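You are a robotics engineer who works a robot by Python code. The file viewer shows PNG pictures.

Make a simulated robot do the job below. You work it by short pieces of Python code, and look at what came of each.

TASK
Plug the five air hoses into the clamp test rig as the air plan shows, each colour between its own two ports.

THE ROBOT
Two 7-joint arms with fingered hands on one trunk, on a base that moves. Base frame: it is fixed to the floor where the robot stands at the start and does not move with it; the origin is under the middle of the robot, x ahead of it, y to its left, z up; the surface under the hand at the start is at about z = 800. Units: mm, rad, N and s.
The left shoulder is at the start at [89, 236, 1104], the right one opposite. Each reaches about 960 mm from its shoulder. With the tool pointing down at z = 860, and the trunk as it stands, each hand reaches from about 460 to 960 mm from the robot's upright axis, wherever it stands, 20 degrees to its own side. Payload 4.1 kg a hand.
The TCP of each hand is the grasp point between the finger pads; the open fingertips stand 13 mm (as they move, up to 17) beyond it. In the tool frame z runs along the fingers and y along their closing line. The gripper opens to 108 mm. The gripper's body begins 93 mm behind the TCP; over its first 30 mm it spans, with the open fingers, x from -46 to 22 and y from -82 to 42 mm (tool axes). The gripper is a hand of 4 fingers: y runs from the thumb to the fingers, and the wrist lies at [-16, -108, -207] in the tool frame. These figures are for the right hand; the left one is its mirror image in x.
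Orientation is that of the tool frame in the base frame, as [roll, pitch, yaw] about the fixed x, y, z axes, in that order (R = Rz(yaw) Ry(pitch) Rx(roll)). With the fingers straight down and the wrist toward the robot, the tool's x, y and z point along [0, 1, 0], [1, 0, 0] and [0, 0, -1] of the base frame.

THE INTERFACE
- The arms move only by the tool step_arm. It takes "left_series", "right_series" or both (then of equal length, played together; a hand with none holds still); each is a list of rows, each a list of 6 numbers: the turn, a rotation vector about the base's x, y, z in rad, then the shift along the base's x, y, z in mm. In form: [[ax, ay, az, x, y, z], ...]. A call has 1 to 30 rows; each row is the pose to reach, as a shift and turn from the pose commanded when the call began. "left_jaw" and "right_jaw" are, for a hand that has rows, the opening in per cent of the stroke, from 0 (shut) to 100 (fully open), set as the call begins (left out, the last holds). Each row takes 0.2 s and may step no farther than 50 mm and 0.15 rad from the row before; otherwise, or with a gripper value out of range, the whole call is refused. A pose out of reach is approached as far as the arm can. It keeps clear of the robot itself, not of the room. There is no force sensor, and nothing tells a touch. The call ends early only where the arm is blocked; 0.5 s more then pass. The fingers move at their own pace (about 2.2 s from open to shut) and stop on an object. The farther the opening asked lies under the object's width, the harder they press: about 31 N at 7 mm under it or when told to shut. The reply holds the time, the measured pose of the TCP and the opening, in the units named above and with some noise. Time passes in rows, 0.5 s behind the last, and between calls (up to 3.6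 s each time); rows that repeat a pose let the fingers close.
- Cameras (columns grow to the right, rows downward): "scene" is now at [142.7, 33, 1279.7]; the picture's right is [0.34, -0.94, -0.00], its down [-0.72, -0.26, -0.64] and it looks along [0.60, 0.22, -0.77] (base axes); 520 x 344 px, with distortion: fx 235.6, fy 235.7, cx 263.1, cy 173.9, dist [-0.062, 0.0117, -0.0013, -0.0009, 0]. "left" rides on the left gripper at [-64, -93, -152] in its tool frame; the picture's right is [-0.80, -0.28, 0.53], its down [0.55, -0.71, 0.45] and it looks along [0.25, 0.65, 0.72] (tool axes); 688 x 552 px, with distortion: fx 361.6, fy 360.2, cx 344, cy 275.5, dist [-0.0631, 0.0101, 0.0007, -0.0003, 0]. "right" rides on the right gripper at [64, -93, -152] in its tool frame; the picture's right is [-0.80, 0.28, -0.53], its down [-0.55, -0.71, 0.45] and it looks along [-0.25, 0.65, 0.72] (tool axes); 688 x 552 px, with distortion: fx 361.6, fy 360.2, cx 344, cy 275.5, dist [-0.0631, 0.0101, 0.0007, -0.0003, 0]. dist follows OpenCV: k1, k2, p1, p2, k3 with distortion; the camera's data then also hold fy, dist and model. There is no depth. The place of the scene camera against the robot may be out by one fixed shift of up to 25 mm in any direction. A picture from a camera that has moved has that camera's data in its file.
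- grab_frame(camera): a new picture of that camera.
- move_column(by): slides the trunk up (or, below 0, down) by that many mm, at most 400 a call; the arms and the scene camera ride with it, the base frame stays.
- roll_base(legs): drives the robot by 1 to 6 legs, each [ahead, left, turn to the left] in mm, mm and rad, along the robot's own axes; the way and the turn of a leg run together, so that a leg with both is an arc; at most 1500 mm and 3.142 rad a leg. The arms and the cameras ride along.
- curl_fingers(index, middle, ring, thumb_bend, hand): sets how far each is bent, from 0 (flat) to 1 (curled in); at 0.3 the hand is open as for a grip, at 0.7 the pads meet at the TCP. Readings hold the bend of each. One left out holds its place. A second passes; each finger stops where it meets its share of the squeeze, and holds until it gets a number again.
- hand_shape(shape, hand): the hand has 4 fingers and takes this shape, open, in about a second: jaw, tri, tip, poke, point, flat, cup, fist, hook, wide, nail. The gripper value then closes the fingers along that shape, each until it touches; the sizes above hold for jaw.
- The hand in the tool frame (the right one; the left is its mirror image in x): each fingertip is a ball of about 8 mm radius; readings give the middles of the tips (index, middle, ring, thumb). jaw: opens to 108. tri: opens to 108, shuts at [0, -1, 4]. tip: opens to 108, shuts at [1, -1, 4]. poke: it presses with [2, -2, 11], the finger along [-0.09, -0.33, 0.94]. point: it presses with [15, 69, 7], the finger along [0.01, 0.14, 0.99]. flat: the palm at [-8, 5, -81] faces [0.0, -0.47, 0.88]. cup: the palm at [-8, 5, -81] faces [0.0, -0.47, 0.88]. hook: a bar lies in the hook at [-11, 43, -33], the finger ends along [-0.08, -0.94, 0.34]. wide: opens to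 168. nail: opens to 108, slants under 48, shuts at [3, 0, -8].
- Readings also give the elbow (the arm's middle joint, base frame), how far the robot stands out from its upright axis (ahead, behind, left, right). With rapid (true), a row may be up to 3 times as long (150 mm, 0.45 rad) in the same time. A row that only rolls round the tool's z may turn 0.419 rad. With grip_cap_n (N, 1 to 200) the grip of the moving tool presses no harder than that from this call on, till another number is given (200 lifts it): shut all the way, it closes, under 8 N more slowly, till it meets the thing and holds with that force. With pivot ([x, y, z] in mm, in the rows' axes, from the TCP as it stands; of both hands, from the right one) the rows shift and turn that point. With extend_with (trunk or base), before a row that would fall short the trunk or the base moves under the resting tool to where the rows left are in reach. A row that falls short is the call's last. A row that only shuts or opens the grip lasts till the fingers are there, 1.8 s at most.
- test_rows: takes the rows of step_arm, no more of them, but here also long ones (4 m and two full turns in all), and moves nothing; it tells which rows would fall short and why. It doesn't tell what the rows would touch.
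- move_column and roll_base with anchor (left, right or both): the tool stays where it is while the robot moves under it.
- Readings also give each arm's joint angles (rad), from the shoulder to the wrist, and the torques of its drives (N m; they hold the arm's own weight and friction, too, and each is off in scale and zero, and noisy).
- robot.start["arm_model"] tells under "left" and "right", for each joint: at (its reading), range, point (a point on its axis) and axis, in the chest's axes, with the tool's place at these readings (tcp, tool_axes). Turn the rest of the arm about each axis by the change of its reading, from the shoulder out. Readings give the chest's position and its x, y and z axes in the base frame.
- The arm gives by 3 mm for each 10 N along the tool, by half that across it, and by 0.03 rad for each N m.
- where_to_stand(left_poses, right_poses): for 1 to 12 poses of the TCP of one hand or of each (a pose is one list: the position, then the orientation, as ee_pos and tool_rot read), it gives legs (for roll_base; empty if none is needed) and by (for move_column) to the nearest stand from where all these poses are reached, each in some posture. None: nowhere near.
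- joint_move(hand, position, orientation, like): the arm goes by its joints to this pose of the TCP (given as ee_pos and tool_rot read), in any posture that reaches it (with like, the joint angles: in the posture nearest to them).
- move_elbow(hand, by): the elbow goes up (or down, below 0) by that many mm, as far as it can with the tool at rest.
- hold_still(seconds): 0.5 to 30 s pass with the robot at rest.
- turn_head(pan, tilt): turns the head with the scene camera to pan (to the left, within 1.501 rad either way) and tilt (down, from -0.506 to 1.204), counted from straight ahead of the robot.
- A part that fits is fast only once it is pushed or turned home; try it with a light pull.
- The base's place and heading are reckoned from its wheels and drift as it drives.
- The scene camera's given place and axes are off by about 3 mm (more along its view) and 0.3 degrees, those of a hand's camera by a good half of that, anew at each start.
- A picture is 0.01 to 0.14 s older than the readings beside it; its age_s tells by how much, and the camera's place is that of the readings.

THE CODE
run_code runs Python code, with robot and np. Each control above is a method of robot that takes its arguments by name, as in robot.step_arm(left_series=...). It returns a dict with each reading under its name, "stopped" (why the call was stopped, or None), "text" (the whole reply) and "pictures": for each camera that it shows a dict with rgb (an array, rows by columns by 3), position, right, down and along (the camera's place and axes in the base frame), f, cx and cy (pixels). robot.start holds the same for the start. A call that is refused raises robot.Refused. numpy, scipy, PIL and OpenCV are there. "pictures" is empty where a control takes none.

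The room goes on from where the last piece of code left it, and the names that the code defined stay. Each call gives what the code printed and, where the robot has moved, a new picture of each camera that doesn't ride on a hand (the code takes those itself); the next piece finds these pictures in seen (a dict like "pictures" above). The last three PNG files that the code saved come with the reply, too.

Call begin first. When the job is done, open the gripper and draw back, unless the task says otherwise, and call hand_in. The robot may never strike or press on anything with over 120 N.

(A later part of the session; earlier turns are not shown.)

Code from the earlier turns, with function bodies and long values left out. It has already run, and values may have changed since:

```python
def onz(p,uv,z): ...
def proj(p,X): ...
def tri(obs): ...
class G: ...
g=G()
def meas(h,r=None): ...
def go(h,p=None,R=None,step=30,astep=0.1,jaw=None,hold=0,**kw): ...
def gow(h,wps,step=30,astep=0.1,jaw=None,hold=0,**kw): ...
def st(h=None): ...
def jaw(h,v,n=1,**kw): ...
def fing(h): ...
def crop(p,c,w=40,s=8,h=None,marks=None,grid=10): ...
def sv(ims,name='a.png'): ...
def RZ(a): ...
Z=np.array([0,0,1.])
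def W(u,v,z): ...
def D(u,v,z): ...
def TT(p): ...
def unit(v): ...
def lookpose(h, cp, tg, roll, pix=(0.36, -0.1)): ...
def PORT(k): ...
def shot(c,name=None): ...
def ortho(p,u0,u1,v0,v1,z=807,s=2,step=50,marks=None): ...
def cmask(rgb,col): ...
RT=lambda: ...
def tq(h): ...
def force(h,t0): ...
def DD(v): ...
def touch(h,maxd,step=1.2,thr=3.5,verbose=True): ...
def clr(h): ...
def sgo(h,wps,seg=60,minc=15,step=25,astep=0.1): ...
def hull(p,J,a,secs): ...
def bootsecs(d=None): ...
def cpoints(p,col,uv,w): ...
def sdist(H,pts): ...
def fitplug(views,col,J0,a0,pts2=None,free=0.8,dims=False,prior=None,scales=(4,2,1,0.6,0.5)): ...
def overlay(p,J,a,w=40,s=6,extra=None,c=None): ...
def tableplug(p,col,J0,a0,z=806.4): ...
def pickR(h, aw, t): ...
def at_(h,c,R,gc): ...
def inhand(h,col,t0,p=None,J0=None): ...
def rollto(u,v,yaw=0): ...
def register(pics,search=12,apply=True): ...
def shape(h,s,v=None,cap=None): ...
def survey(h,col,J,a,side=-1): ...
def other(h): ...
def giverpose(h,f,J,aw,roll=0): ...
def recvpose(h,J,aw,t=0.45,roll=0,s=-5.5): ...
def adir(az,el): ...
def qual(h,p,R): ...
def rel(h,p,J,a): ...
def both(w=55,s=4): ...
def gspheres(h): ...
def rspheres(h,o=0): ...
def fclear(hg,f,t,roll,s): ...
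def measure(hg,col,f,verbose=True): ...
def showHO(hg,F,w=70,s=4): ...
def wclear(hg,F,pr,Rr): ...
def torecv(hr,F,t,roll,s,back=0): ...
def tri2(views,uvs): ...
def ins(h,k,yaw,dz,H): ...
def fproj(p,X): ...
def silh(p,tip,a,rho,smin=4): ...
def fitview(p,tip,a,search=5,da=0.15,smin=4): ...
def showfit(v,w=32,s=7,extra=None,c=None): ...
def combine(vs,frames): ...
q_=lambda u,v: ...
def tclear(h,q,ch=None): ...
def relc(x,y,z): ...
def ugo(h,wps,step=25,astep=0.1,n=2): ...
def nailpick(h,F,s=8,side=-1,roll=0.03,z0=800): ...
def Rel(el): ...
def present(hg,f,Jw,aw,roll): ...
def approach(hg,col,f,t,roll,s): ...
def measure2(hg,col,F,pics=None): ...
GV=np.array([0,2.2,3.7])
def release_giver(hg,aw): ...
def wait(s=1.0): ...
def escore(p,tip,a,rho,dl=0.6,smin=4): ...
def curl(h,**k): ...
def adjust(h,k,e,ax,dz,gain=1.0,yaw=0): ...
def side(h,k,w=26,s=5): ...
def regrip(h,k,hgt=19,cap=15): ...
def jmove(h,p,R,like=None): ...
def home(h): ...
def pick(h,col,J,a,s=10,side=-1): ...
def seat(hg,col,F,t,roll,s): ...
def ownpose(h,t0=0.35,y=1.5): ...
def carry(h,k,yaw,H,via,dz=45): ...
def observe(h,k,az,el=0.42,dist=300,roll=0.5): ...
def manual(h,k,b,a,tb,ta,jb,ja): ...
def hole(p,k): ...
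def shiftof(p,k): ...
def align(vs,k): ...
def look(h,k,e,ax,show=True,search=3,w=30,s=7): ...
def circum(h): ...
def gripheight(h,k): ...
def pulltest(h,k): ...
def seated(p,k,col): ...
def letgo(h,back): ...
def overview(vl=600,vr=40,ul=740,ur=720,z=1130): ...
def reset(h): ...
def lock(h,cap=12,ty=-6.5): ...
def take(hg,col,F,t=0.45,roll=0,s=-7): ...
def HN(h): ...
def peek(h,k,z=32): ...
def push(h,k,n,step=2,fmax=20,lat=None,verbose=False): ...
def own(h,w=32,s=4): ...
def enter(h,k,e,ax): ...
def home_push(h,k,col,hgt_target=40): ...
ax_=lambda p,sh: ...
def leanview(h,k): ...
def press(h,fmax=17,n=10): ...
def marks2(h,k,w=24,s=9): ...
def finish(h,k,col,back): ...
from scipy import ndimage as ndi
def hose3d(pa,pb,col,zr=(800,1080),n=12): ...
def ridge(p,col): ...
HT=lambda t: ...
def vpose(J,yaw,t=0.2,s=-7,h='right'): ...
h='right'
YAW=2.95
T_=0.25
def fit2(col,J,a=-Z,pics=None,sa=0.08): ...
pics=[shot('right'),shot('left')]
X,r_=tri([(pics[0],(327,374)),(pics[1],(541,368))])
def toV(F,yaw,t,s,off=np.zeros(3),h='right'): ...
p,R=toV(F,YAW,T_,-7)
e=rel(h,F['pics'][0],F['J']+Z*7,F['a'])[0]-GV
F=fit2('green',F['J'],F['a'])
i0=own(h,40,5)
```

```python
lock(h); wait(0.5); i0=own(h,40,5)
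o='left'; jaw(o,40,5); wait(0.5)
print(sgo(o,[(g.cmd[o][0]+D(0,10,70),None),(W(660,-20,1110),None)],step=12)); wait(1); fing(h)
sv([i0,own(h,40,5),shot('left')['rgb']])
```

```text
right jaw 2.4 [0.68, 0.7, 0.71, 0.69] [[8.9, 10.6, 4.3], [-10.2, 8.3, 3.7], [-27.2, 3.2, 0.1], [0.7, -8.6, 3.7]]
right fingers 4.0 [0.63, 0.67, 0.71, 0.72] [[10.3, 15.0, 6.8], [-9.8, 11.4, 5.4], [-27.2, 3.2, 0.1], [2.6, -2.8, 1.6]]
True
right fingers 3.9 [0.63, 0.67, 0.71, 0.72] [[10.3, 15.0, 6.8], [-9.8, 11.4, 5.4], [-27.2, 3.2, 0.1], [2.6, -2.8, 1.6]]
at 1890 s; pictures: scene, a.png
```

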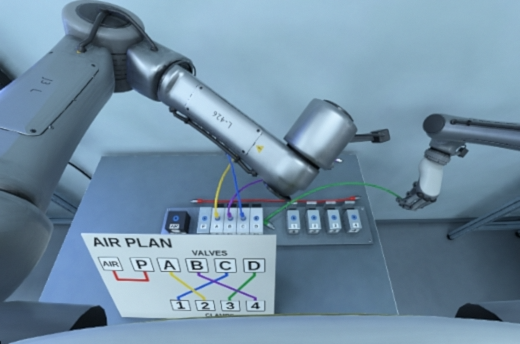

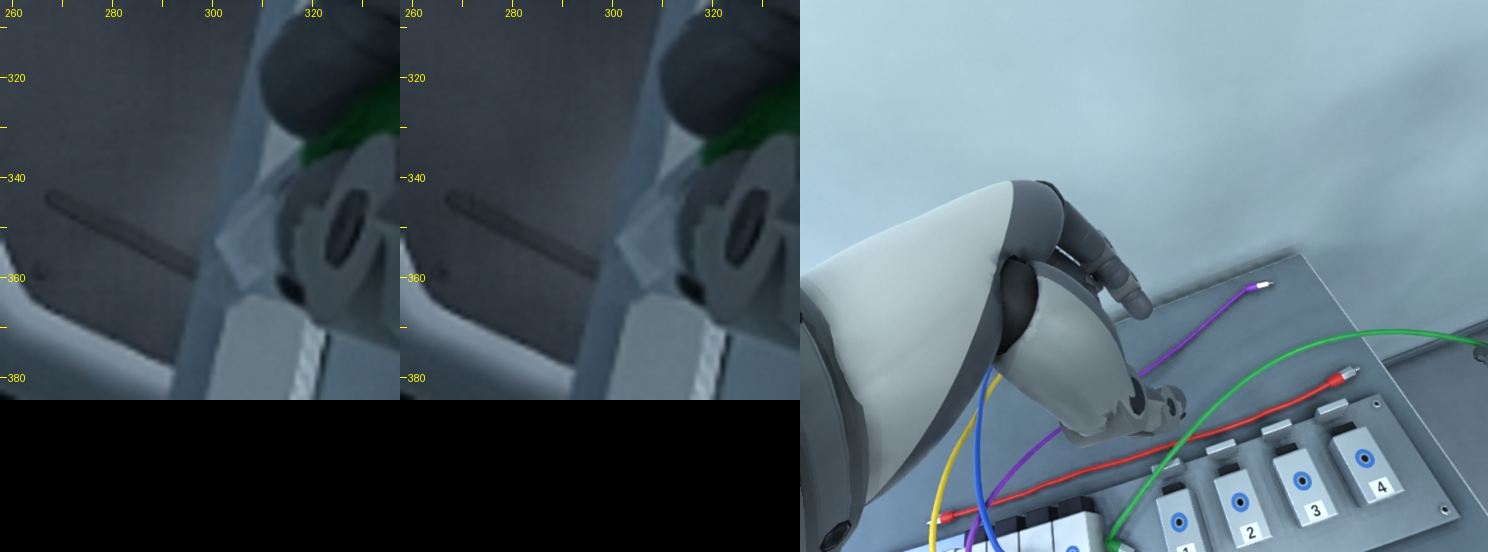

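```python
h='right'; k='3'
shape('left','nail',22,5)
p,R=vpose(PORT(k)+Z*(25+55),2.7,0.05)
print(sgo(h,[(g.cmd[h][0]+Z*90,None),(p+D(0,-90,30),R),(p,R)],step=10,astep=0.05)); st(h)
o='left'; c=PORT(k)+Z*15; p,R=lookpose(o,c+adir(1.05,0.42)*330,c,0.6,pix=(0.45,-0.1)); print(np.round(TT(p)),qual(o,p,R))
print(sgo(o,[(p+D(-20,70,90),R),(p+Z*40,R)],step=15)); wait(1.2); print(clr(o)); peek(h,k,70); fing(h)
```

```text
True
right [ 591.3 -160.2  953.5] [ 3.133  0.047 -2.127] w 3.9 q [ 1.016  1.04  -1.433  2.042  1.88  -1.203 -1.7  ] elb [487.1, -448.5, 1317.2] err [-0.372 -0.522  0.305] [0.002 0.009 0.004]
[750. -14. 970.] m 0.29 clr [54. 27.] q [ 0.82  0.24 -1.01  0.84 -0.89  1.21  0.9 ]
True
[93. 32.]
right fingers 4.4 [0.7, 0.67, 0.71, 0.69] [[9.4, 9.8, 4.5], [-8.0, 10.2, 4.9], [-27.2, 3.2, 0.1], [1.1, -8.4, 2.8]]
at 1915 s; pictures: scene, a.png, b.png
```

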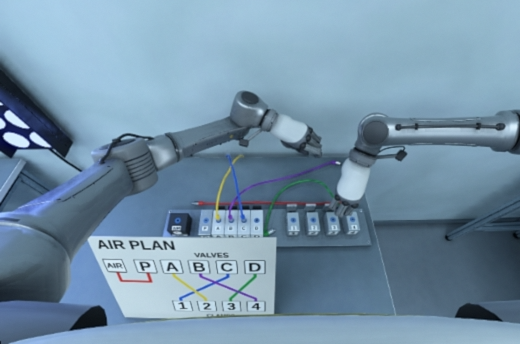

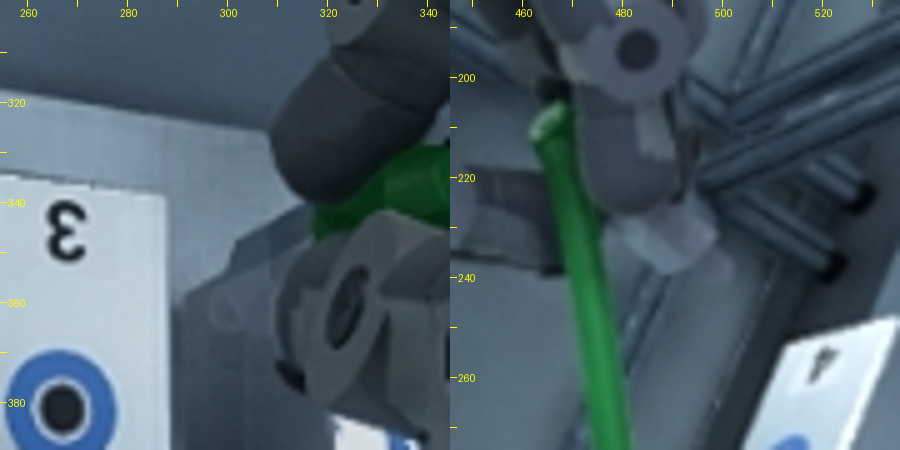

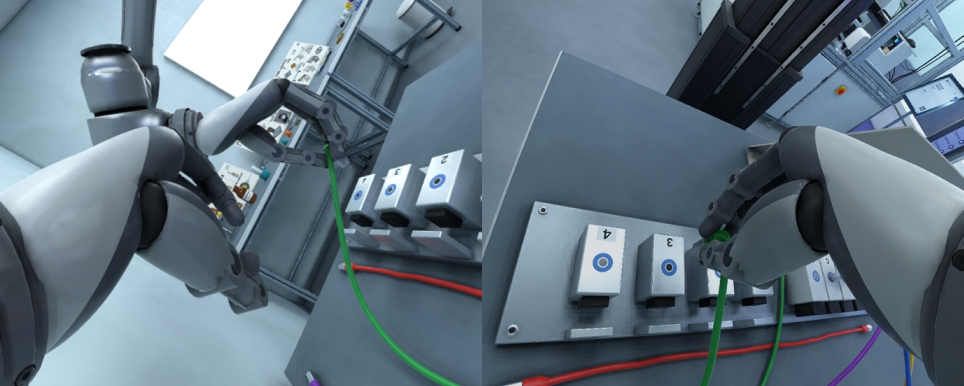

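```python
def enh(im):
    f=im.astype(np.float32); lo,hi=np.percentile(f,1),np.percentile(f,97); return np.clip((f-lo)/(hi-lo),0,1).__pow__(0.75).__mul__(255).astype(np.uint8)
go(h,g.cmd[h][0]-Z*25,step=6)
o='left'; c=PORT(k)+Z*15; p,R=lookpose(o,c+adir(1.25,0.42)*320,c,0.6,pix=(0.45,-0.1)); print(np.round(TT(p)),qual(o,p,R))
print(sgo(o,[(p+Z*15,R)],step=10)); wait(1.2); print(clr(o))
g.pa=shot(o); g.pb=shot(h)
sv([enh(crop(g.pb,(300,358),36,7)),enh(crop(g.pa,proj(g.pa,PORT(k)+Z*35)[0],40,6))])
s_=shot('scene'); sv([crop(s_,(255,210),50,5),g.pa['rgb']],'b.png')
```

```text
[729.   4. 966.] m 0.78 clr [35. 88.] q [ 0.74  0.42 -1.15  1.17 -0.77  0.85  0.95]
True
[44. 90.]
at 1919 s; pictures: scene, a.png, b.png
```

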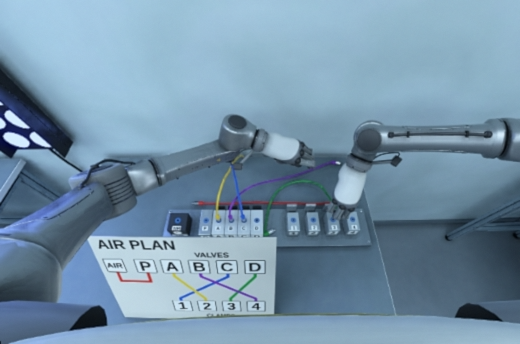

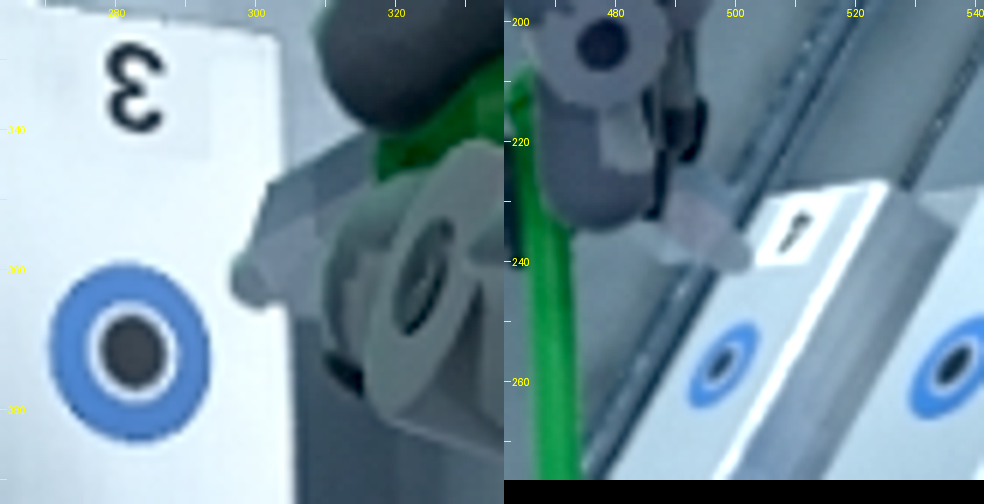

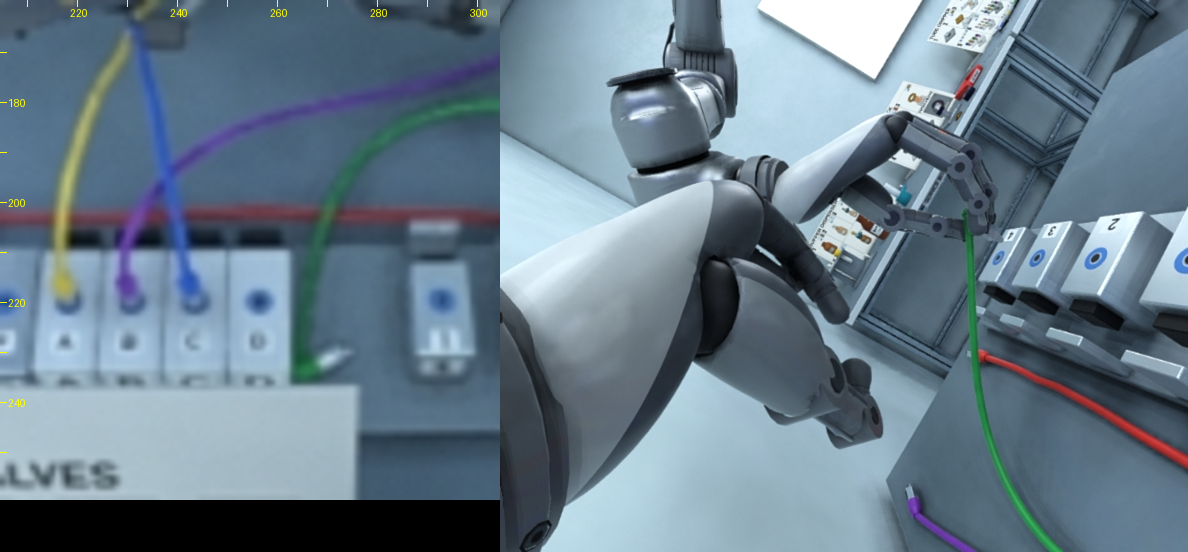

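```python
b,a=g.pb,g.pa
sb,sa=shiftof(b,k)[0],shiftof(a,k)[0]; print(DD(sb),DD(sa))
def shifted(p,sh):
    q=dict(p); q['position']=p['position']+sh; return q
def pts2(h,k,tb,ta,jb,ja):
    b=shifted(g.pb,shiftof(g.pb,k)[0]); a=shifted(g.pa,shiftof(g.pa,k)[0])
    tp,r1=tri([(b,tb),(a,ta)]); Jp,r2=tri([(b,jb),(a,ja)]); ax=unit(tp-Jp); print('tip',DD(tp-PORT(k)),r1,'axis',DD(ax),r2,'len',np.linalg.norm(tp-Jp))
    pt,Rt=g.pb['tool']; print('in tool',Rt.T@(tp-pt-shiftof(g.pb,k)[0]),Rt.T@ax)
    return tp,ax,b,a
tp,ax,b_,a_=pts2(h,k,(298.5,362.5),(502,240),(321,347),(481,223))
sv([enh(overlay(b_,tp-ax*25,ax,30,7)),enh(overlay(a_,tp-ax*25,ax,30,7))])
```

```text
[ 0.807 -0.951 -0.693] [ 1.235 -0.296 -0.207]
tip [ 1.909 -5.277 31.334] [array([ 0.2, -0.6]), array([-0.1,  0.4])] axis [ 0.103 -0.037 -0.994] [array([ 0.1, -0.4]), array([-0. ,  0.3])] len 23.422043277589253
in tool [ 3.309 -0.283 32.832] [ 0.035 -0.114  0.993]
at 1919 s; pictures: a.png
```

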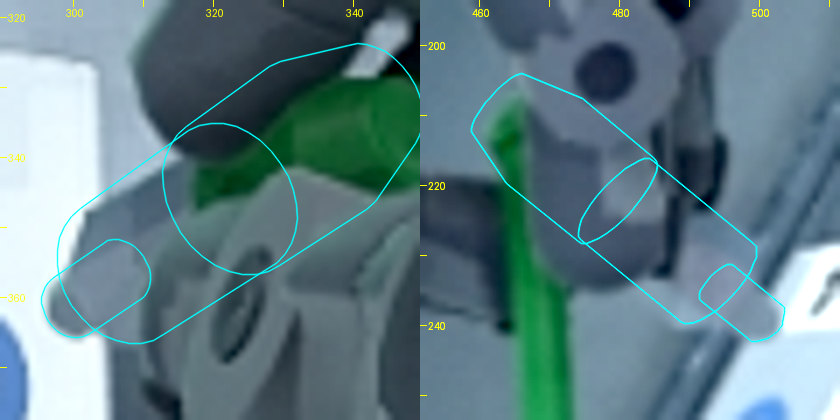

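```python
e,ax=adjust(h,k,tp-PORT(k),ax,7,0.9); sv([enh(i) for i in marks2(h,k)]); fing(h); st(h)
```

```text
right fingers 4.4 [0.7, 0.67, 0.71, 0.69] [[9.4, 9.8, 4.5], [-8.0, 10.2, 4.9], [-27.2, 3.2, 0.1], [1.1, -8.4, 2.8]]
right [ 593.4 -156.1  904.2] [ 3.044  0.043 -2.132] w 4.4 q [ 0.941  0.934 -1.433  1.843  1.927 -1.236 -1.836] elb [495.9, -429.4, 1278.6] err [ 0.001 -0.397  0.501] [ 0.002 -0.002  0.003]
at 1922 s; pictures: scene, a.png
```

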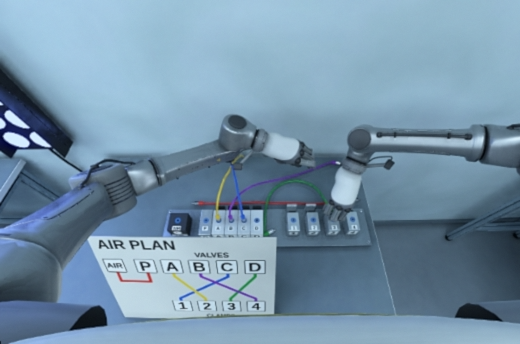

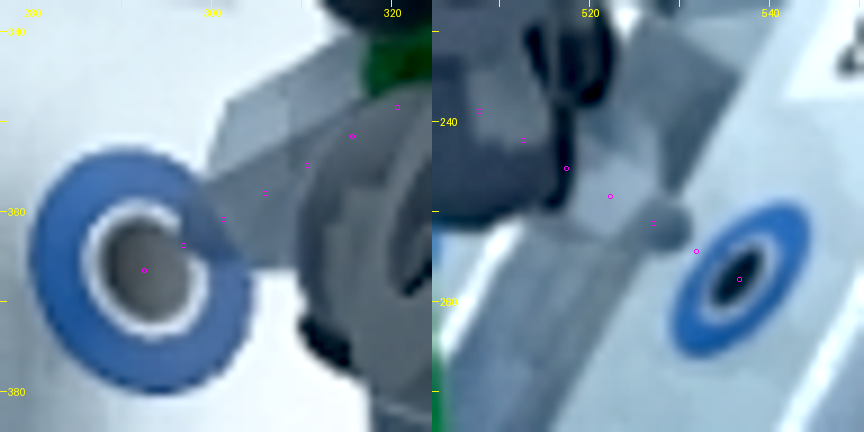

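```python
go(h,g.cmd[h][0]-Z*3); g.t0=None; ims=push(h,k,8,2,fmax=6.5); fing(h); sv([enh(i) for i in marks2(h,k)]); print(DD(force(h,g.t0)))
```

```text
(z,F) [(897.6, -0.0), (896.0, 0.5), (895.7, 2.4), (894.1, 4.9), (892.8, 5.8), (891.7, 6.6)]
right fingers 3.9 [0.7, 0.67, 0.71, 0.69] [[9.4, 9.8, 4.5], [-8.0, 10.2, 4.9], [-27.2, 3.2, 0.1], [1.1, -8.4, 2.8]]
[0.171 0.801 6.557]
at 1929 s; pictures: scene, a.png
```

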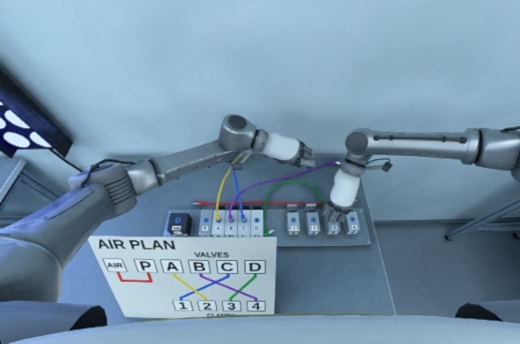

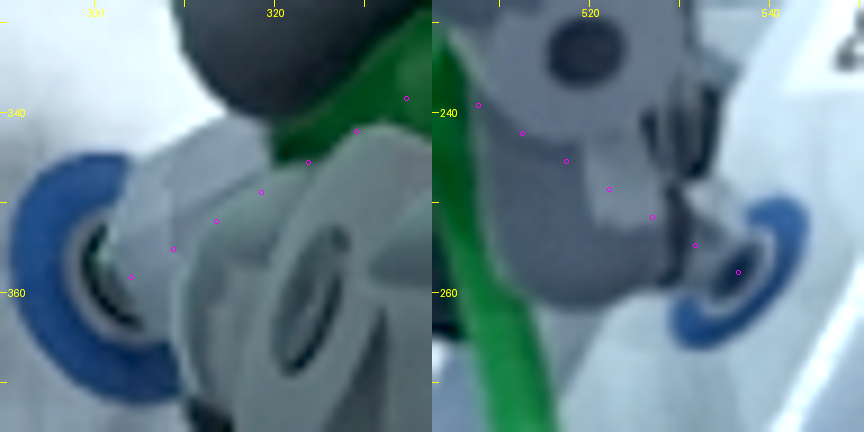

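```python
ims=home_push(h,k,'green',42); sv([enh(i) for i in ims]); sv([enh(i) for i in marks2(h,k,30,7)],'b.png')
```

```text
right fingers 16.0 [0.64, 0.67, 0.71, 0.66] [[8.6, 15.8, 4.0], [-9.1, 11.6, 3.1], [-27.2, 3.2, 0.1], [-0.2, -12.9, 3.4]]
grip height 23.8 centre [0.536 2.85 ]
right fingers 0.0 [0.71, 0.71, 0.71, 0.69] [[8.2, 3.5, 3.4], [-10.0, 4.0, 2.1], [-27.2, 3.2, 0.1], [2.1, -6.2, 2.0]]
(dz,F) [(2.4, 1.6), (1.1, 3.8), (0.8, 6.0), (0.3, 8.2), (0.2, 11.7), (2.1, 10.9), (0.4, 13.4), (3.3, 10.0), (0.2, 13.6), (0.4, 19.1)]
right fingers 1.0 [0.7, 0.71, 0.71, 0.7] [[9.0, 8.8, 3.9], [-10.1, 4.6, 1.3], [-27.2, 3.2, 0.1], [0.7, -6.9, 4.3]]
at 1947 s; pictures: scene, a.png, b.png
```

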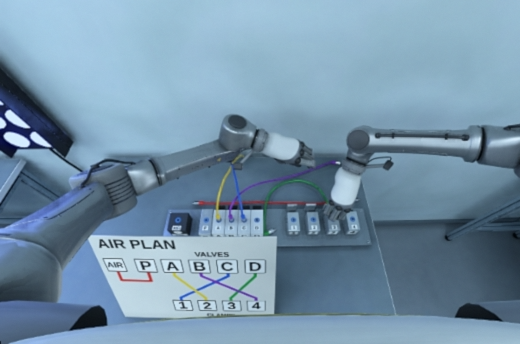

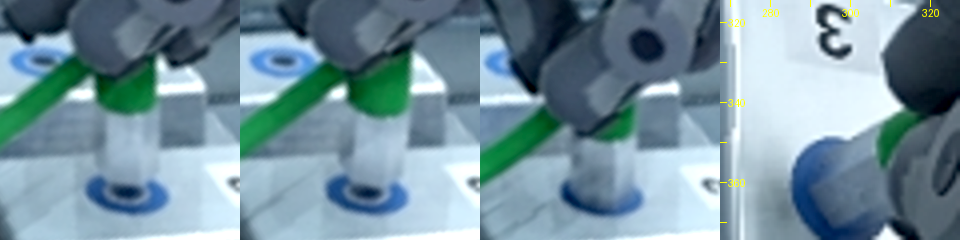

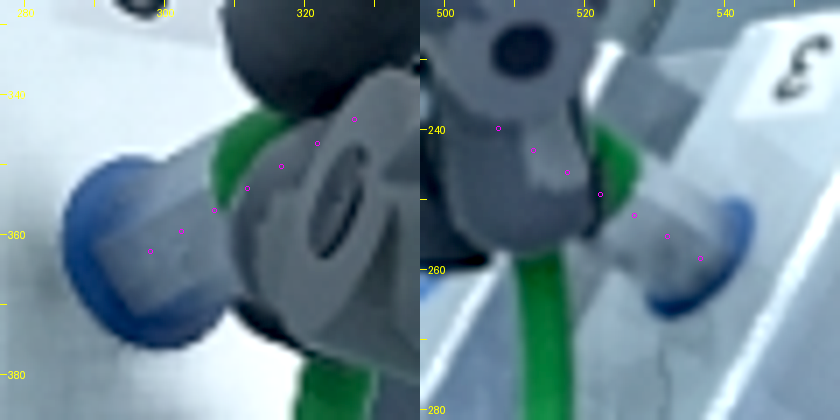

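```python
def pulltest(h,k):
    jaw(h,0,3,grip_cap_n=15); out=[]
    for i in range(6):
        go(h,g.cmd[h][0]+Z*1.4,hold=1); wait(0.5); out.append(round(float(force(h,g.t0)[2]),1))
        if out[-1]<-4.5: break
    print('pull',out); return side(h,k)
finish(h,k,'green',D(0,-130,0)); g.done.remove('D'); g.done.append('3')
```

```text
unloaded [ 0.187 -1.231  2.094]
move [ -0.92   -0.536 -12.659] ['4']
right jaw 0.1 [0.69, 0.69, 0.71, 0.7] [[9.7, 8.1, 5.0], [-9.6, 8.7, 4.8], [-27.2, 2.2, -0.4], [1.0, -8.0, 2.2]]
pull [-1.4, -6.8]
seated (15.9, 64)
at 1972 s; pictures: scene, a.png
```

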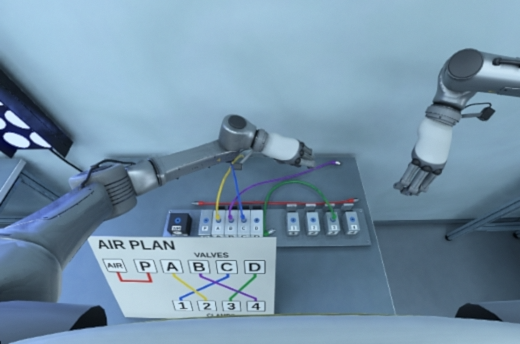

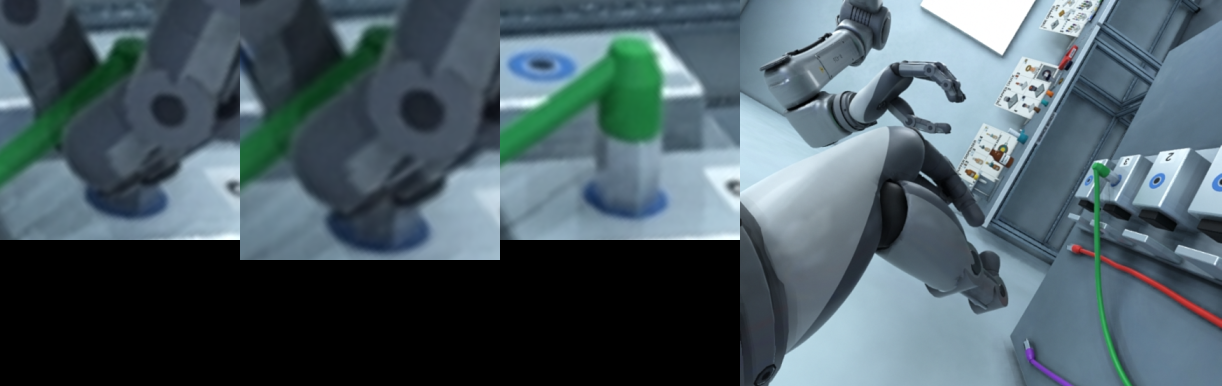

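```python
o='left'; print(sgo(o,[(g.cmd[o][0]+D(-10,40,120),None),(W(690,330,1150),None)])); reset(o)
h='right'; print(sgo(h,[(W(660,-260,1160),None)])); reset(h)
c=W(590,110,830); p,R=lookpose(h,c+adir(-1.0,1.0)*300,c,0.0,pix=(0.4,-0.1)); print(np.round(TT(p)),qual(h,p,R))
if sgo(h,[(p+D(0,-40,100),R),(p,R)]):
    wait(1); b=shot(h); sv([b['rgb'],enh(crop(b,proj(b,c)[0],55,5))]); st(h); print(clr(h))
```

```text
True
left [ 769.   433.2 1121.6] [ 3.043 -0.002  1.449] w 24.2 q [ 0.908  1.744 -1.51   2.351  0.305 -0.71   1.58 ] elb [429.0, 684.5, 1465.8] err [-0.19   0.541 -0.1  ] [ 0.002  0.001 -0.004]
True
right [ 674.5 -361.6 1123.6] [3.041 0.003 1.453] w 38.3 q [ 0.949  1.733 -1.541  2.347  0.311 -0.714  1.576] elb [282.9, -526.5, 1468.9] err [-0.405 -0.722 -0.2  ] [-0.003 -0.     0.   ]
[707.  78. 927.] m 0.05 clr [193. 100.] q [ 1.64  0.46 -2.52  1.67  0.65  0.35  0.49]
right [710.8  -1.2 926.7] [-3.103  0.008 -2.885] w 38.3 q [ 1.614  0.503 -2.471  1.669  0.506  0.332  0.599] elb [636.7, -244.9, 1425.5] err [ 1.646  1.087 -0.526] [-0.     0.001  0.002]
[192. 102.]
at 2005 s; pictures: scene, a.png
```

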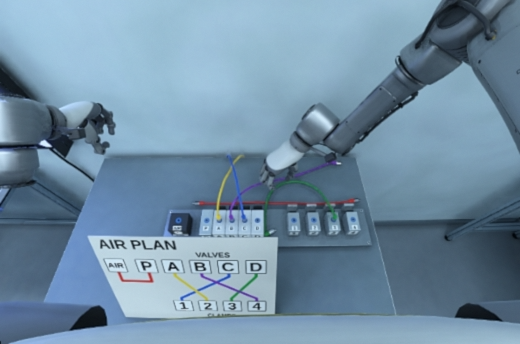

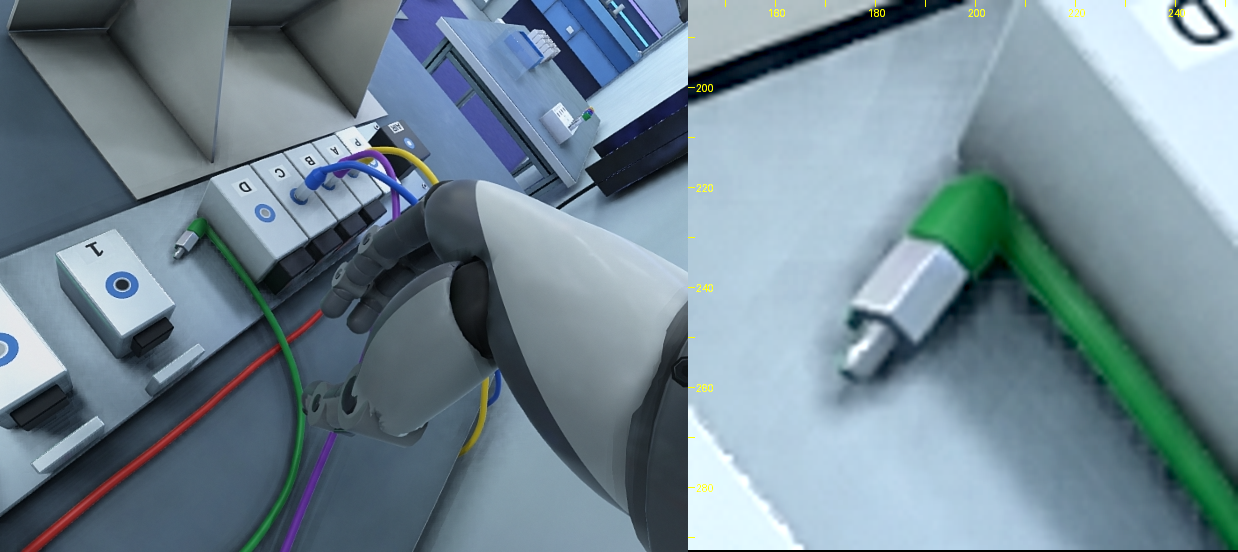

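```python
b1=b
print(sgo(h,[(g.cmd[h][0]+D(-20,-60,110),None),(W(680,-120,1120),None)])); reset(h)
shape(h,'tip',20,15); fing(h)
print(sgo(h,[(W(740,-60,1000),RZ(0.4)@RT())])); wait(1); b2=shot(h)
for col in ('green','purple'):
    P_=hose3d(b2,b1,col,n=22); print(col); print(np.round(P_[np.argsort(P_[:,1])]))
sv([b2['rgb'],ortho(b2,560,900,-150,200,z=805,s=1.7)])
```

```text
True
right [ 675.8 -361.2 1123. ] [3.041 0.    1.455] w 38.3 q [ 1.028  1.742 -1.621  2.349  0.312 -0.703  1.585] elb [284.2, -525.4, 1469.2] err [ 0.933 -0.001  0.   ] [-0.    -0.001  0.002]
right tip 21.9 [0.62, 0.93, 0.95, 0.62] [[1.2, 17.9, 3.9], [-9.2, -3.5, -50.3], [-27.0, -7.8, -60.3], [-1.0, -20.4, 3.0]]
True
green
[[783.  19. 805.  67.]
 [778.  33. 814.  67.]
 [777.  49. 808.  75.]
 [773.  64. 804.  73.]
 [717.  67. 888. 230.]
 [715.  88. 855. 186.]
 [709. 108. 826. 129.]
 [695. 115. 821. 109.]
 [681. 122. 817.  99.]
 [668. 127. 812.  87.]]
purple
[[ 669.   21. 1053.    1.]
 [ 669.   27. 1049.    1.]
 [ 798.   31.  813.   87.]
 [ 670.   34. 1045.    3.]
 [ 785.   41.  833.   85.]
 [ 670.   42. 1040.    3.]
 [ 785.   58.  822.   98.]
 [ 775.   67.  837.   88.]
 [ 674.   68. 1018.   14.]
 [ 767.   78.  846.   78.]
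 [ 674.   80. 1009.   19.]
 [ 674.   93. 1000.   17.]
 [ 674.  106.  990.   17.]
 [ 785.  112.  794.   46.]]
at 2025 s; pictures: scene, a.png
```

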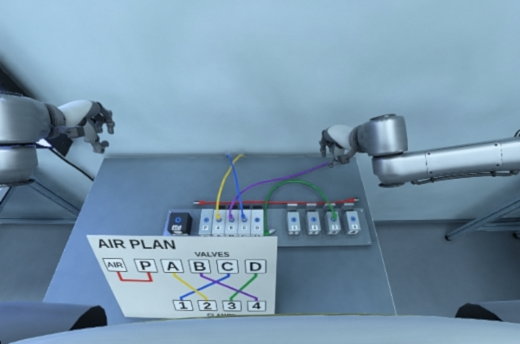

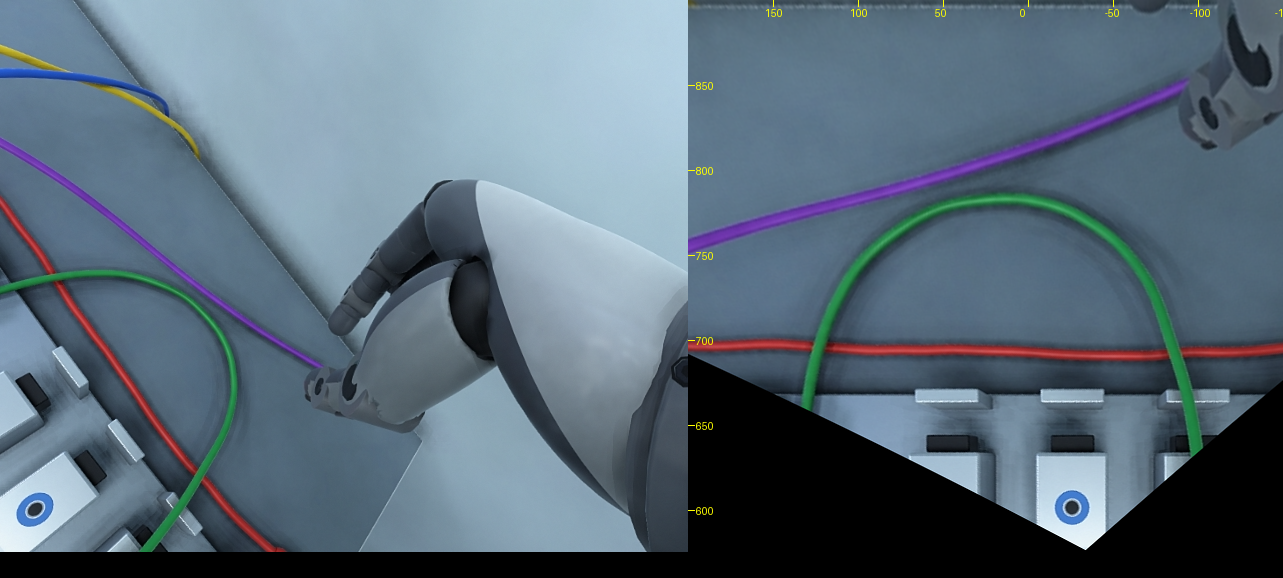

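```python
Ry_=RZ(1.2)@RT()
print(sgo(h,[(W(745,10,990),Ry_)])); wait(1); b1=shot(h)
print(sgo(h,[(W(735,120,990),Ry_)])); wait(1); b2=shot(h); print(clr(h))
for col in ('green','purple','blue'):
    P_=hose3d(b2,b1,col,n=18,zr=(800,960)); P_=P_[P_[:,3]<45]; print(col); print(np.round(P_[np.argsort(P_[:,0])]))
sv([b1['rgb'],b2['rgb']])
```

```text
True
True
[148. 121.]
green
[[576. 123. 822.  38.]
 [578. 132. 806.  35.]
 [590. 130. 818.  15.]
 [600. 130. 818.  16.]
 [611. 130. 817.  17.]
 [621. 131. 816.  17.]
 [631. 129. 817.  16.]
 [642. 129. 817.  16.]
 [653. 128. 817.  16.]
 [663. 126. 817.  15.]
 [675. 125. 814.  17.]
 [686. 124. 813.  18.]
 [697. 121. 812.  15.]
 [708. 117. 813.  18.]
 [719. 113. 811.  19.]
 [729. 109. 809.  22.]
 [739. 103. 809.  24.]
 [748.  96. 809.  28.]
 [754.  87. 811.  30.]
 [762.  79. 808.  35.]
 [768.  69. 809.  38.]]
purple
[[617. 236. 911.  23.]
 [627. 226. 927.  16.]
 [635. 221. 931.  15.]
 [643. 218. 931.  17.]
 [650. 209. 936.  12.]
 [662. 201. 932.  15.]
 [669. 199. 928.  22.]
 [674. 191. 928.  23.]
 [681. 186. 926.  20.]
 [688. 183. 919.  28.]
 [693. 176. 917.  30.]
 [700. 171. 912.  35.]
 [705. 163. 910.  36.]
 [714. 159. 899.  42.]
 [718. 149. 900.  43.]]
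blue
[[615. 155. 929.  37.]
 [619. 201. 914.  21.]
 [622. 123. 958.   7.]
 [628. 201. 924.  16.]
 [639. 204. 928.  13.]
 [649. 206. 931.  14.]
 [659. 209. 932.  15.]
 [669. 209. 936.  15.]
 [680. 212. 935.  13.]
 [689. 212. 935.  15.]
 [701. 215. 933.  16.]
 [712. 216. 931.  17.]
 [724. 219. 928.  18.]
 [739. 224. 922.  19.]
 [753. 227. 917.  20.]
 [768. 230. 911.  21.]
 [786. 235. 903.  24.]
 [811. 246. 887.  29.]]
at 2034 s; pictures: scene, a.png
```

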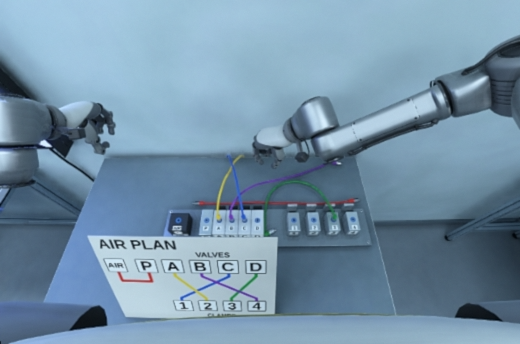

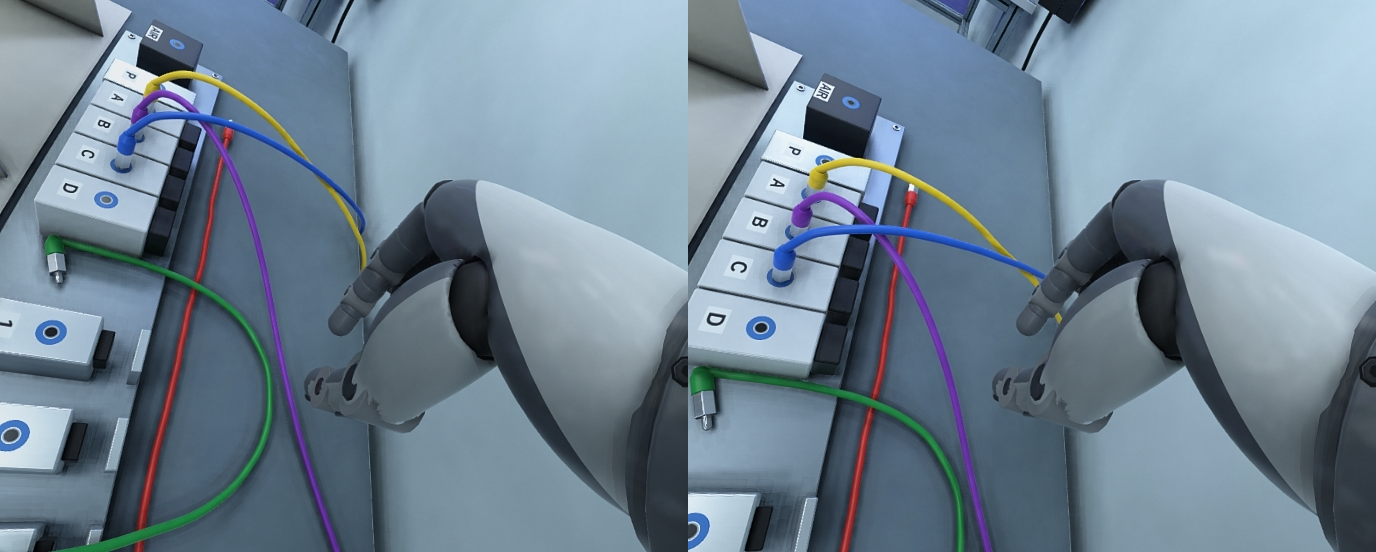

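```python
c=W(720,113,0); ydir=Ry_[:,1]
print(sgo(h,[(c-ydir*55+Z*960,Ry_),(c-ydir*50+Z*838,Ry_)],step=12))
print(sgo(h,[(c+ydir*1+Z*834,Ry_)],step=8)); wait(0.8); i0=shot(h)['rgb'][150:480,150:520]
go(h,c+ydir*1+Z*820,step=5); wait(0.5); print(touch(h,10,thr=2.5,verbose=False),TT(g.cmd[h][0]),TT(meas(h)[0])); i1=shot(h)['rgb'][150:480,150:520]
go(h,g.cmd[h][0]+Z*1.5)
jaw(h,0,6,grip_cap_n=12); wait(0.8); fing(h); i2=shot(h)['rgb'][150:480,150:520]
go(h,g.cmd[h][0]+Z*25-ydir*10,step=6); wait(0.8); fing(h); i3=shot(h)['rgb'][150:480,150:520]
sv([i0,i1,i2,i3])
```

```text
True
True
True [720.362 113.932 811.6  ] [720.022 113.39  813.1  ]
right tip 0.0 [0.67, 1.0, 1.0, 0.7] [[2.6, 6.1, 5.1], [-9.3, -2.9, -63.0], [-26.8, -4.0, -70.9], [-0.3, -10.9, 5.1]]
right tip 0.0 [0.67, 1.0, 1.0, 0.7] [[2.6, 6.1, 5.1], [-9.3, -2.9, -63.0], [-26.8, -4.0, -70.9], [-0.3, -10.9, 5.1]]
at 2054 s; pictures: scene, a.png
```

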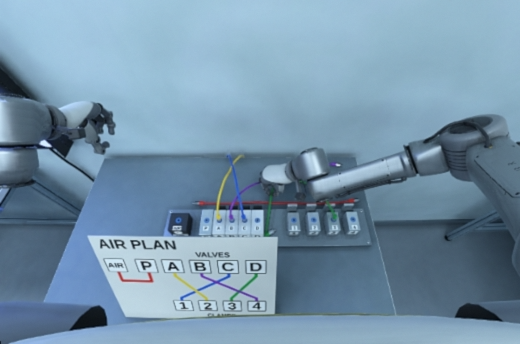

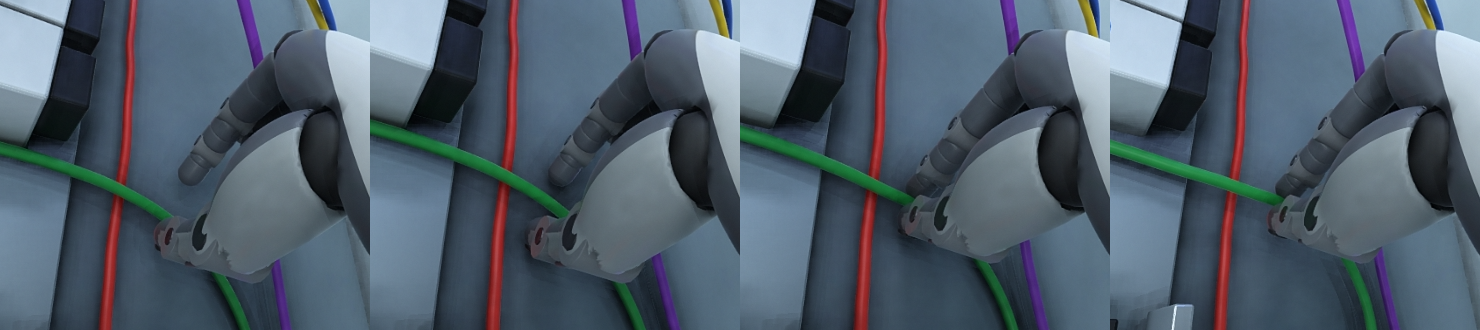

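```python
g.t0=tq(h)
print(sgo(h,[(W(712,75,880),Ry_),(W(715,60,990),RZ(1.0)@RT())],step=8)); wait(0.7); i0=shot(h)['rgb']; fing(h)
print(sgo(h,[(W(700,10,1070),RZ(0.5)@RT()),(W(690,-50,1090),RT())],step=8,astep=0.05)); wait(2); fing(h); sv([i0,shot(h)['rgb']]); st(h)
```

```text
True
right tip 0.0 [0.67, 1.0, 1.0, 0.7] [[4.3, 5.9, 5.3], [-9.3, -2.9, -63.0], [-26.8, -4.0, -70.9], [1.6, -10.1, 3.1]]
True
right tip 0.0 [0.67, 1.0, 1.0, 0.7] [[3.8, 7.4, 4.9], [-9.3, -2.9, -63.0], [-26.8, -4.0, -70.9], [1.6, -10.1, 3.1]]
right [ 678.6 -128.1 1089.3] [3.139 0.003 1.454] w 0.0 q [ 1.107  1.107 -1.587  2.501  0.412 -1.44   1.81 ] elb [483.3, -458.2, 1355.0] err [ 1.19  -0.193 -0.7  ] [-0.003 -0.002  0.001]
at 2070 s; pictures: scene, a.png
```

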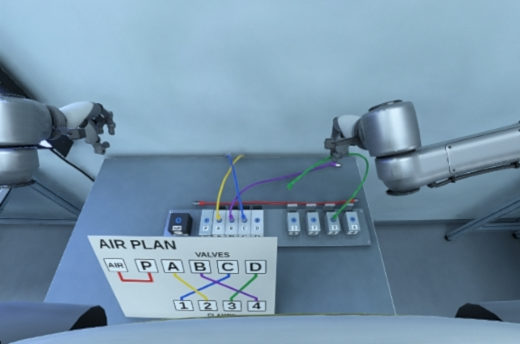

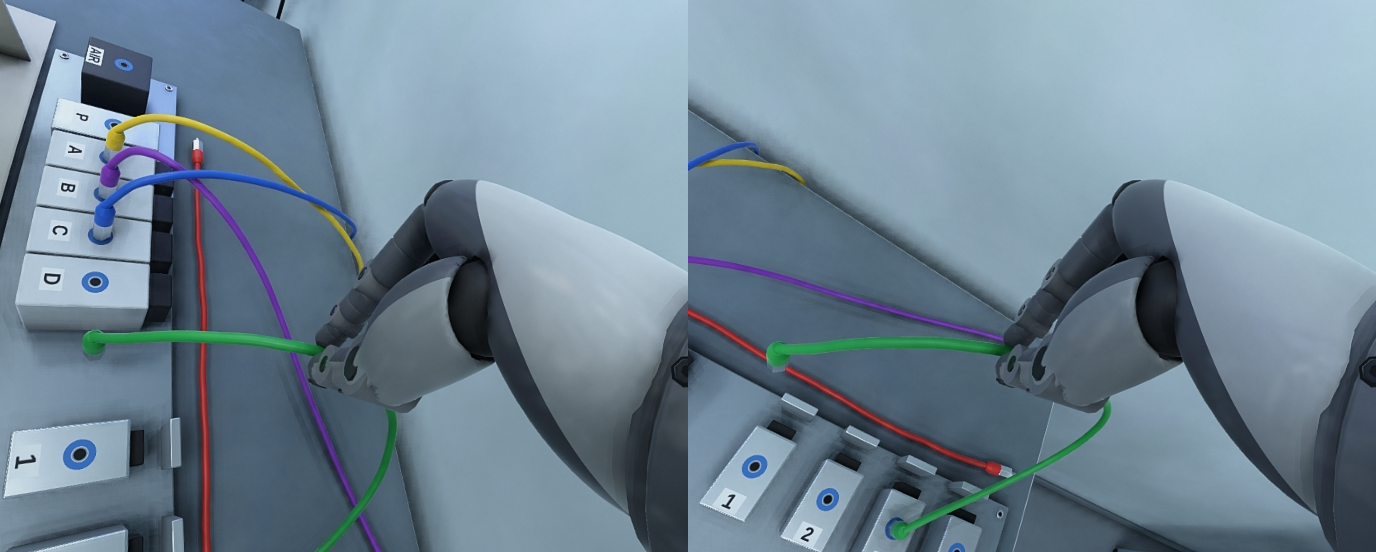

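```python
o='left'; shape(o,'jaw',40)
b=shot('right'); J0=onz(b,(90,357),975); print(TT(J0))
YAW=2.95; T_=0.1
wps=[vpose(W(690,420-170*s_,1130-40*s_),YAW*s_,T_*s_,h=o) for s_ in (0.25,0.5,0.75,1)]
print(sgo(o,wps,step=20)); wait(1); st(o); print(clr(o))
a=shot(o); b=shot('right'); sv([a['rgb'],b['rgb']])
```

```text
[660.113  54.071 975.   ]
True
left [ 716.6  169.7 1101. ] [ 3.139 -0.096 -1.492] w 43.9 q [ 1.435  0.902 -1.478  1.866  2.227 -1.379 -1.873] elb [674.3, 471.2, 1428.5] err [ 1.627 -0.827  0.318] [0.004 0.003 0.005]
[173.  62.]
at 2089 s; pictures: scene, a.png
```

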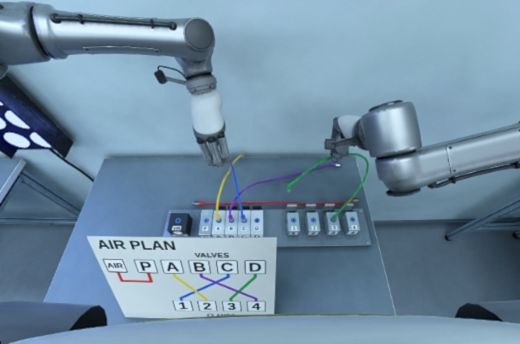

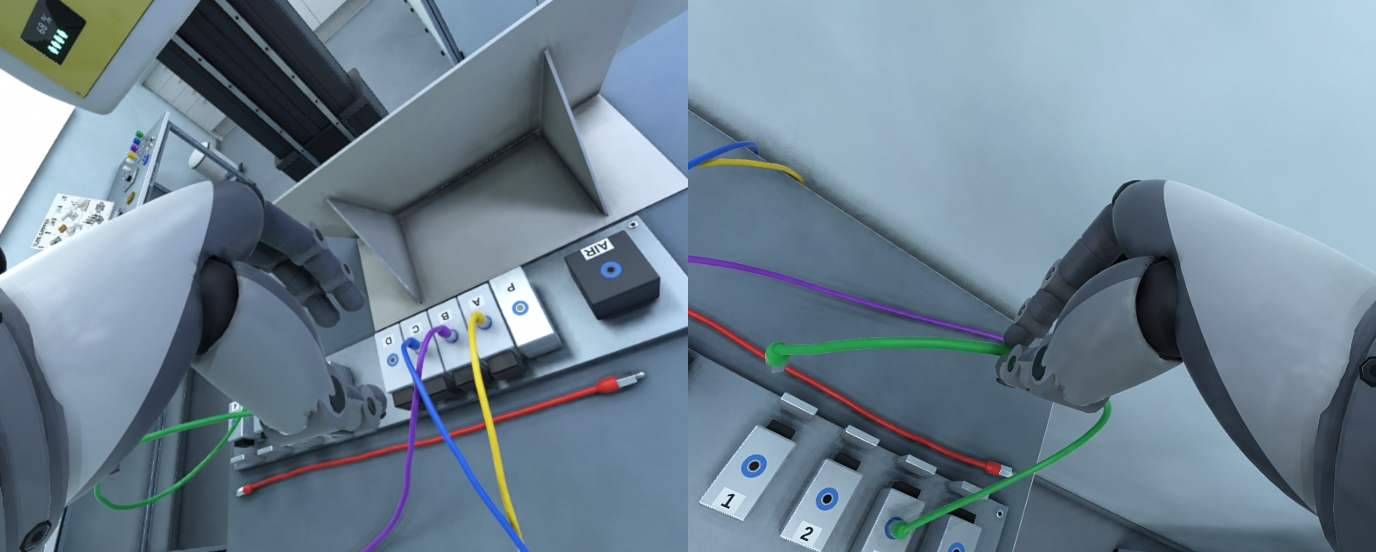

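```python
print(sgo(o,[vpose(J0+D(20,50,60),YAW,T_,h=o)],step=12)); wait(1.2)
pics=[shot('left'),shot('right')]
def blob(p,col,uv,w=40):
    x0,y0=max(0,int(uv[0])-w),max(0,int(uv[1])-w); m=cmask(p['rgb'][y0:y0+2*w,x0:x0+2*w],col)>0.5
    d=ndi.gaussian_filter(ndi.distance_transform_edt(m),1); y,x=np.unravel_index(d.argmax(),d.shape); return np.array([x+x0,y+y0]),d.max()
u1,u2=blob(pics[0],'green',proj(pics[0],J0)[0],60),blob(pics[1],'green',(90,355),25); print(u1,u2)
X,r_=tri([(pics[0],u1[0]),(pics[1],u2[0])]); print(TT(X),r_)
F=fit2('green',X-Z*7,pics=pics); print(TT(F['J']),DD(F['a']),DD(F['o'][1]),F['n'])
sv([enh(overlay(p,F['J']+o_,F['a'],35,6)) for p,o_ in zip(F['pics'],F['o'])]+[pics[0]['rgb']])
```

```text
True
(array([344, 363]), np.float64(8.120311404214688)) (array([ 92, 354]), np.float64(10.784047832156979))
[660.658  55.193 980.099] [array([-1.,  2.]), array([-3. ,  0.9])]
[659.028  55.611 971.465] [-0.024 -0.048 -0.999] [ 2.899 -1.232  0.264] [68, 60]
at 2095 s; pictures: scene, a.png
```

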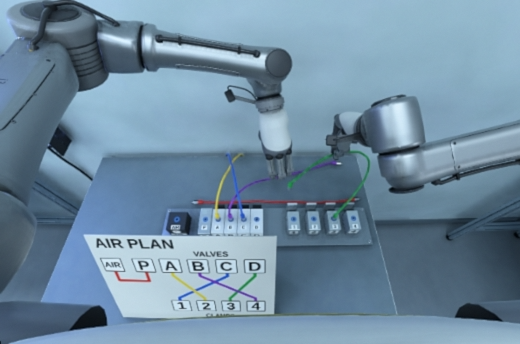

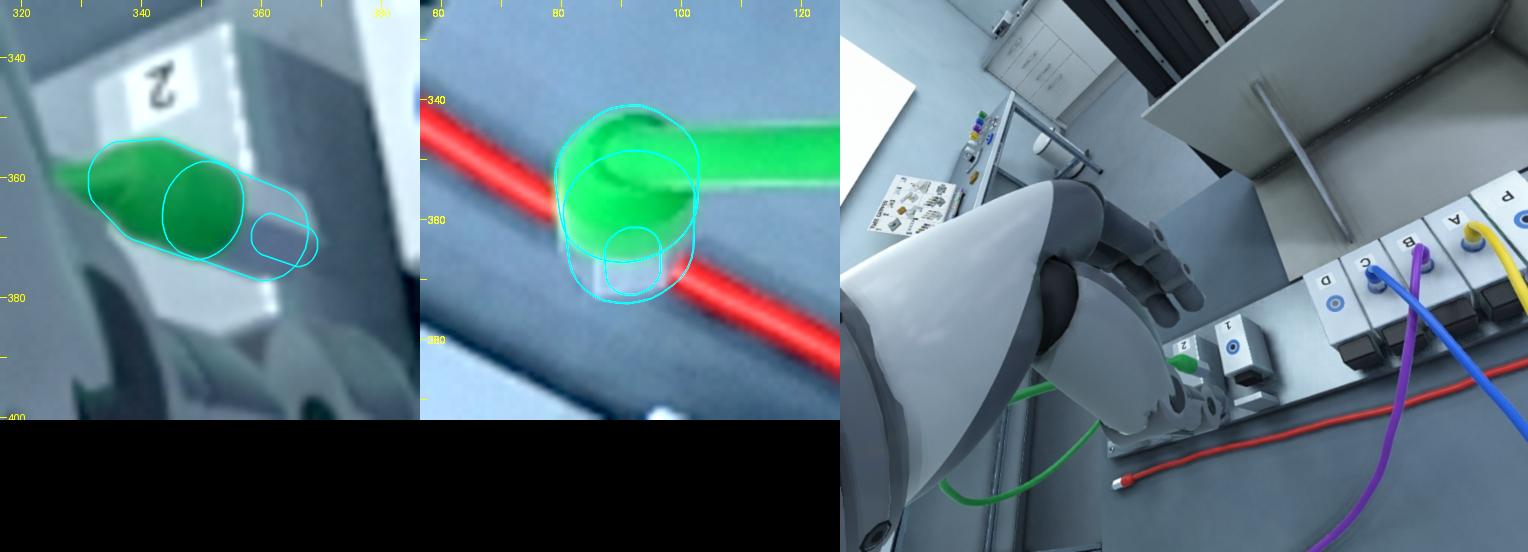

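```python
def fit2(col,J,a=-Z,pics=None,sa=0.05,h='right'):
    pics=pics or [shot(h),shot(other(h))]
    F=fitplug(pics,col,J,a,prior=lambda J_,a_:[a_[0]/sa,a_[1]/sa]); F['pics']=pics; return F
h='left'
p,R=toV(F,YAW,T_,-7,h=h)
gow(h,[(p+D(0,18,18),R),(p+D(0,4,3),R)],step=6); jaw(h,30,3); wait(1.2)
F=fit2('green',F['J'],F['a'],h=h); print(TT(F['J']),DD(F['a']),DD(F['o'][1]),F['n'],rel(h,F['pics'][0],F['J']+Z*7,F['a']),GV)
F1=fitplug(F['pics'][:1],'green',F['J'],F['a'],prior=lambda J_,a_:[a_[0]/.03,a_[1]/.03]); print('own only',rel(h,F['pics'][0],F1['J']+Z*7,F1['a']))
sv([enh(overlay(p,F['J']+o_,F['a'],45,5)) for p,o_ in zip(F['pics'],F['o'])])
```

```text
[657.085  53.395 970.6  ] [-0.012  0.005 -1.   ] [0. 0. 0.] [97, 0] (array([ 3.871,  4.586, 10.661]), array([-0.104,  0.008,  0.995])) [0.  2.2 3.7]
own only (array([ 3.881,  4.592, 10.687]), array([-0.105,  0.007,  0.994]))
at 2102 s; pictures: scene, a.png
```

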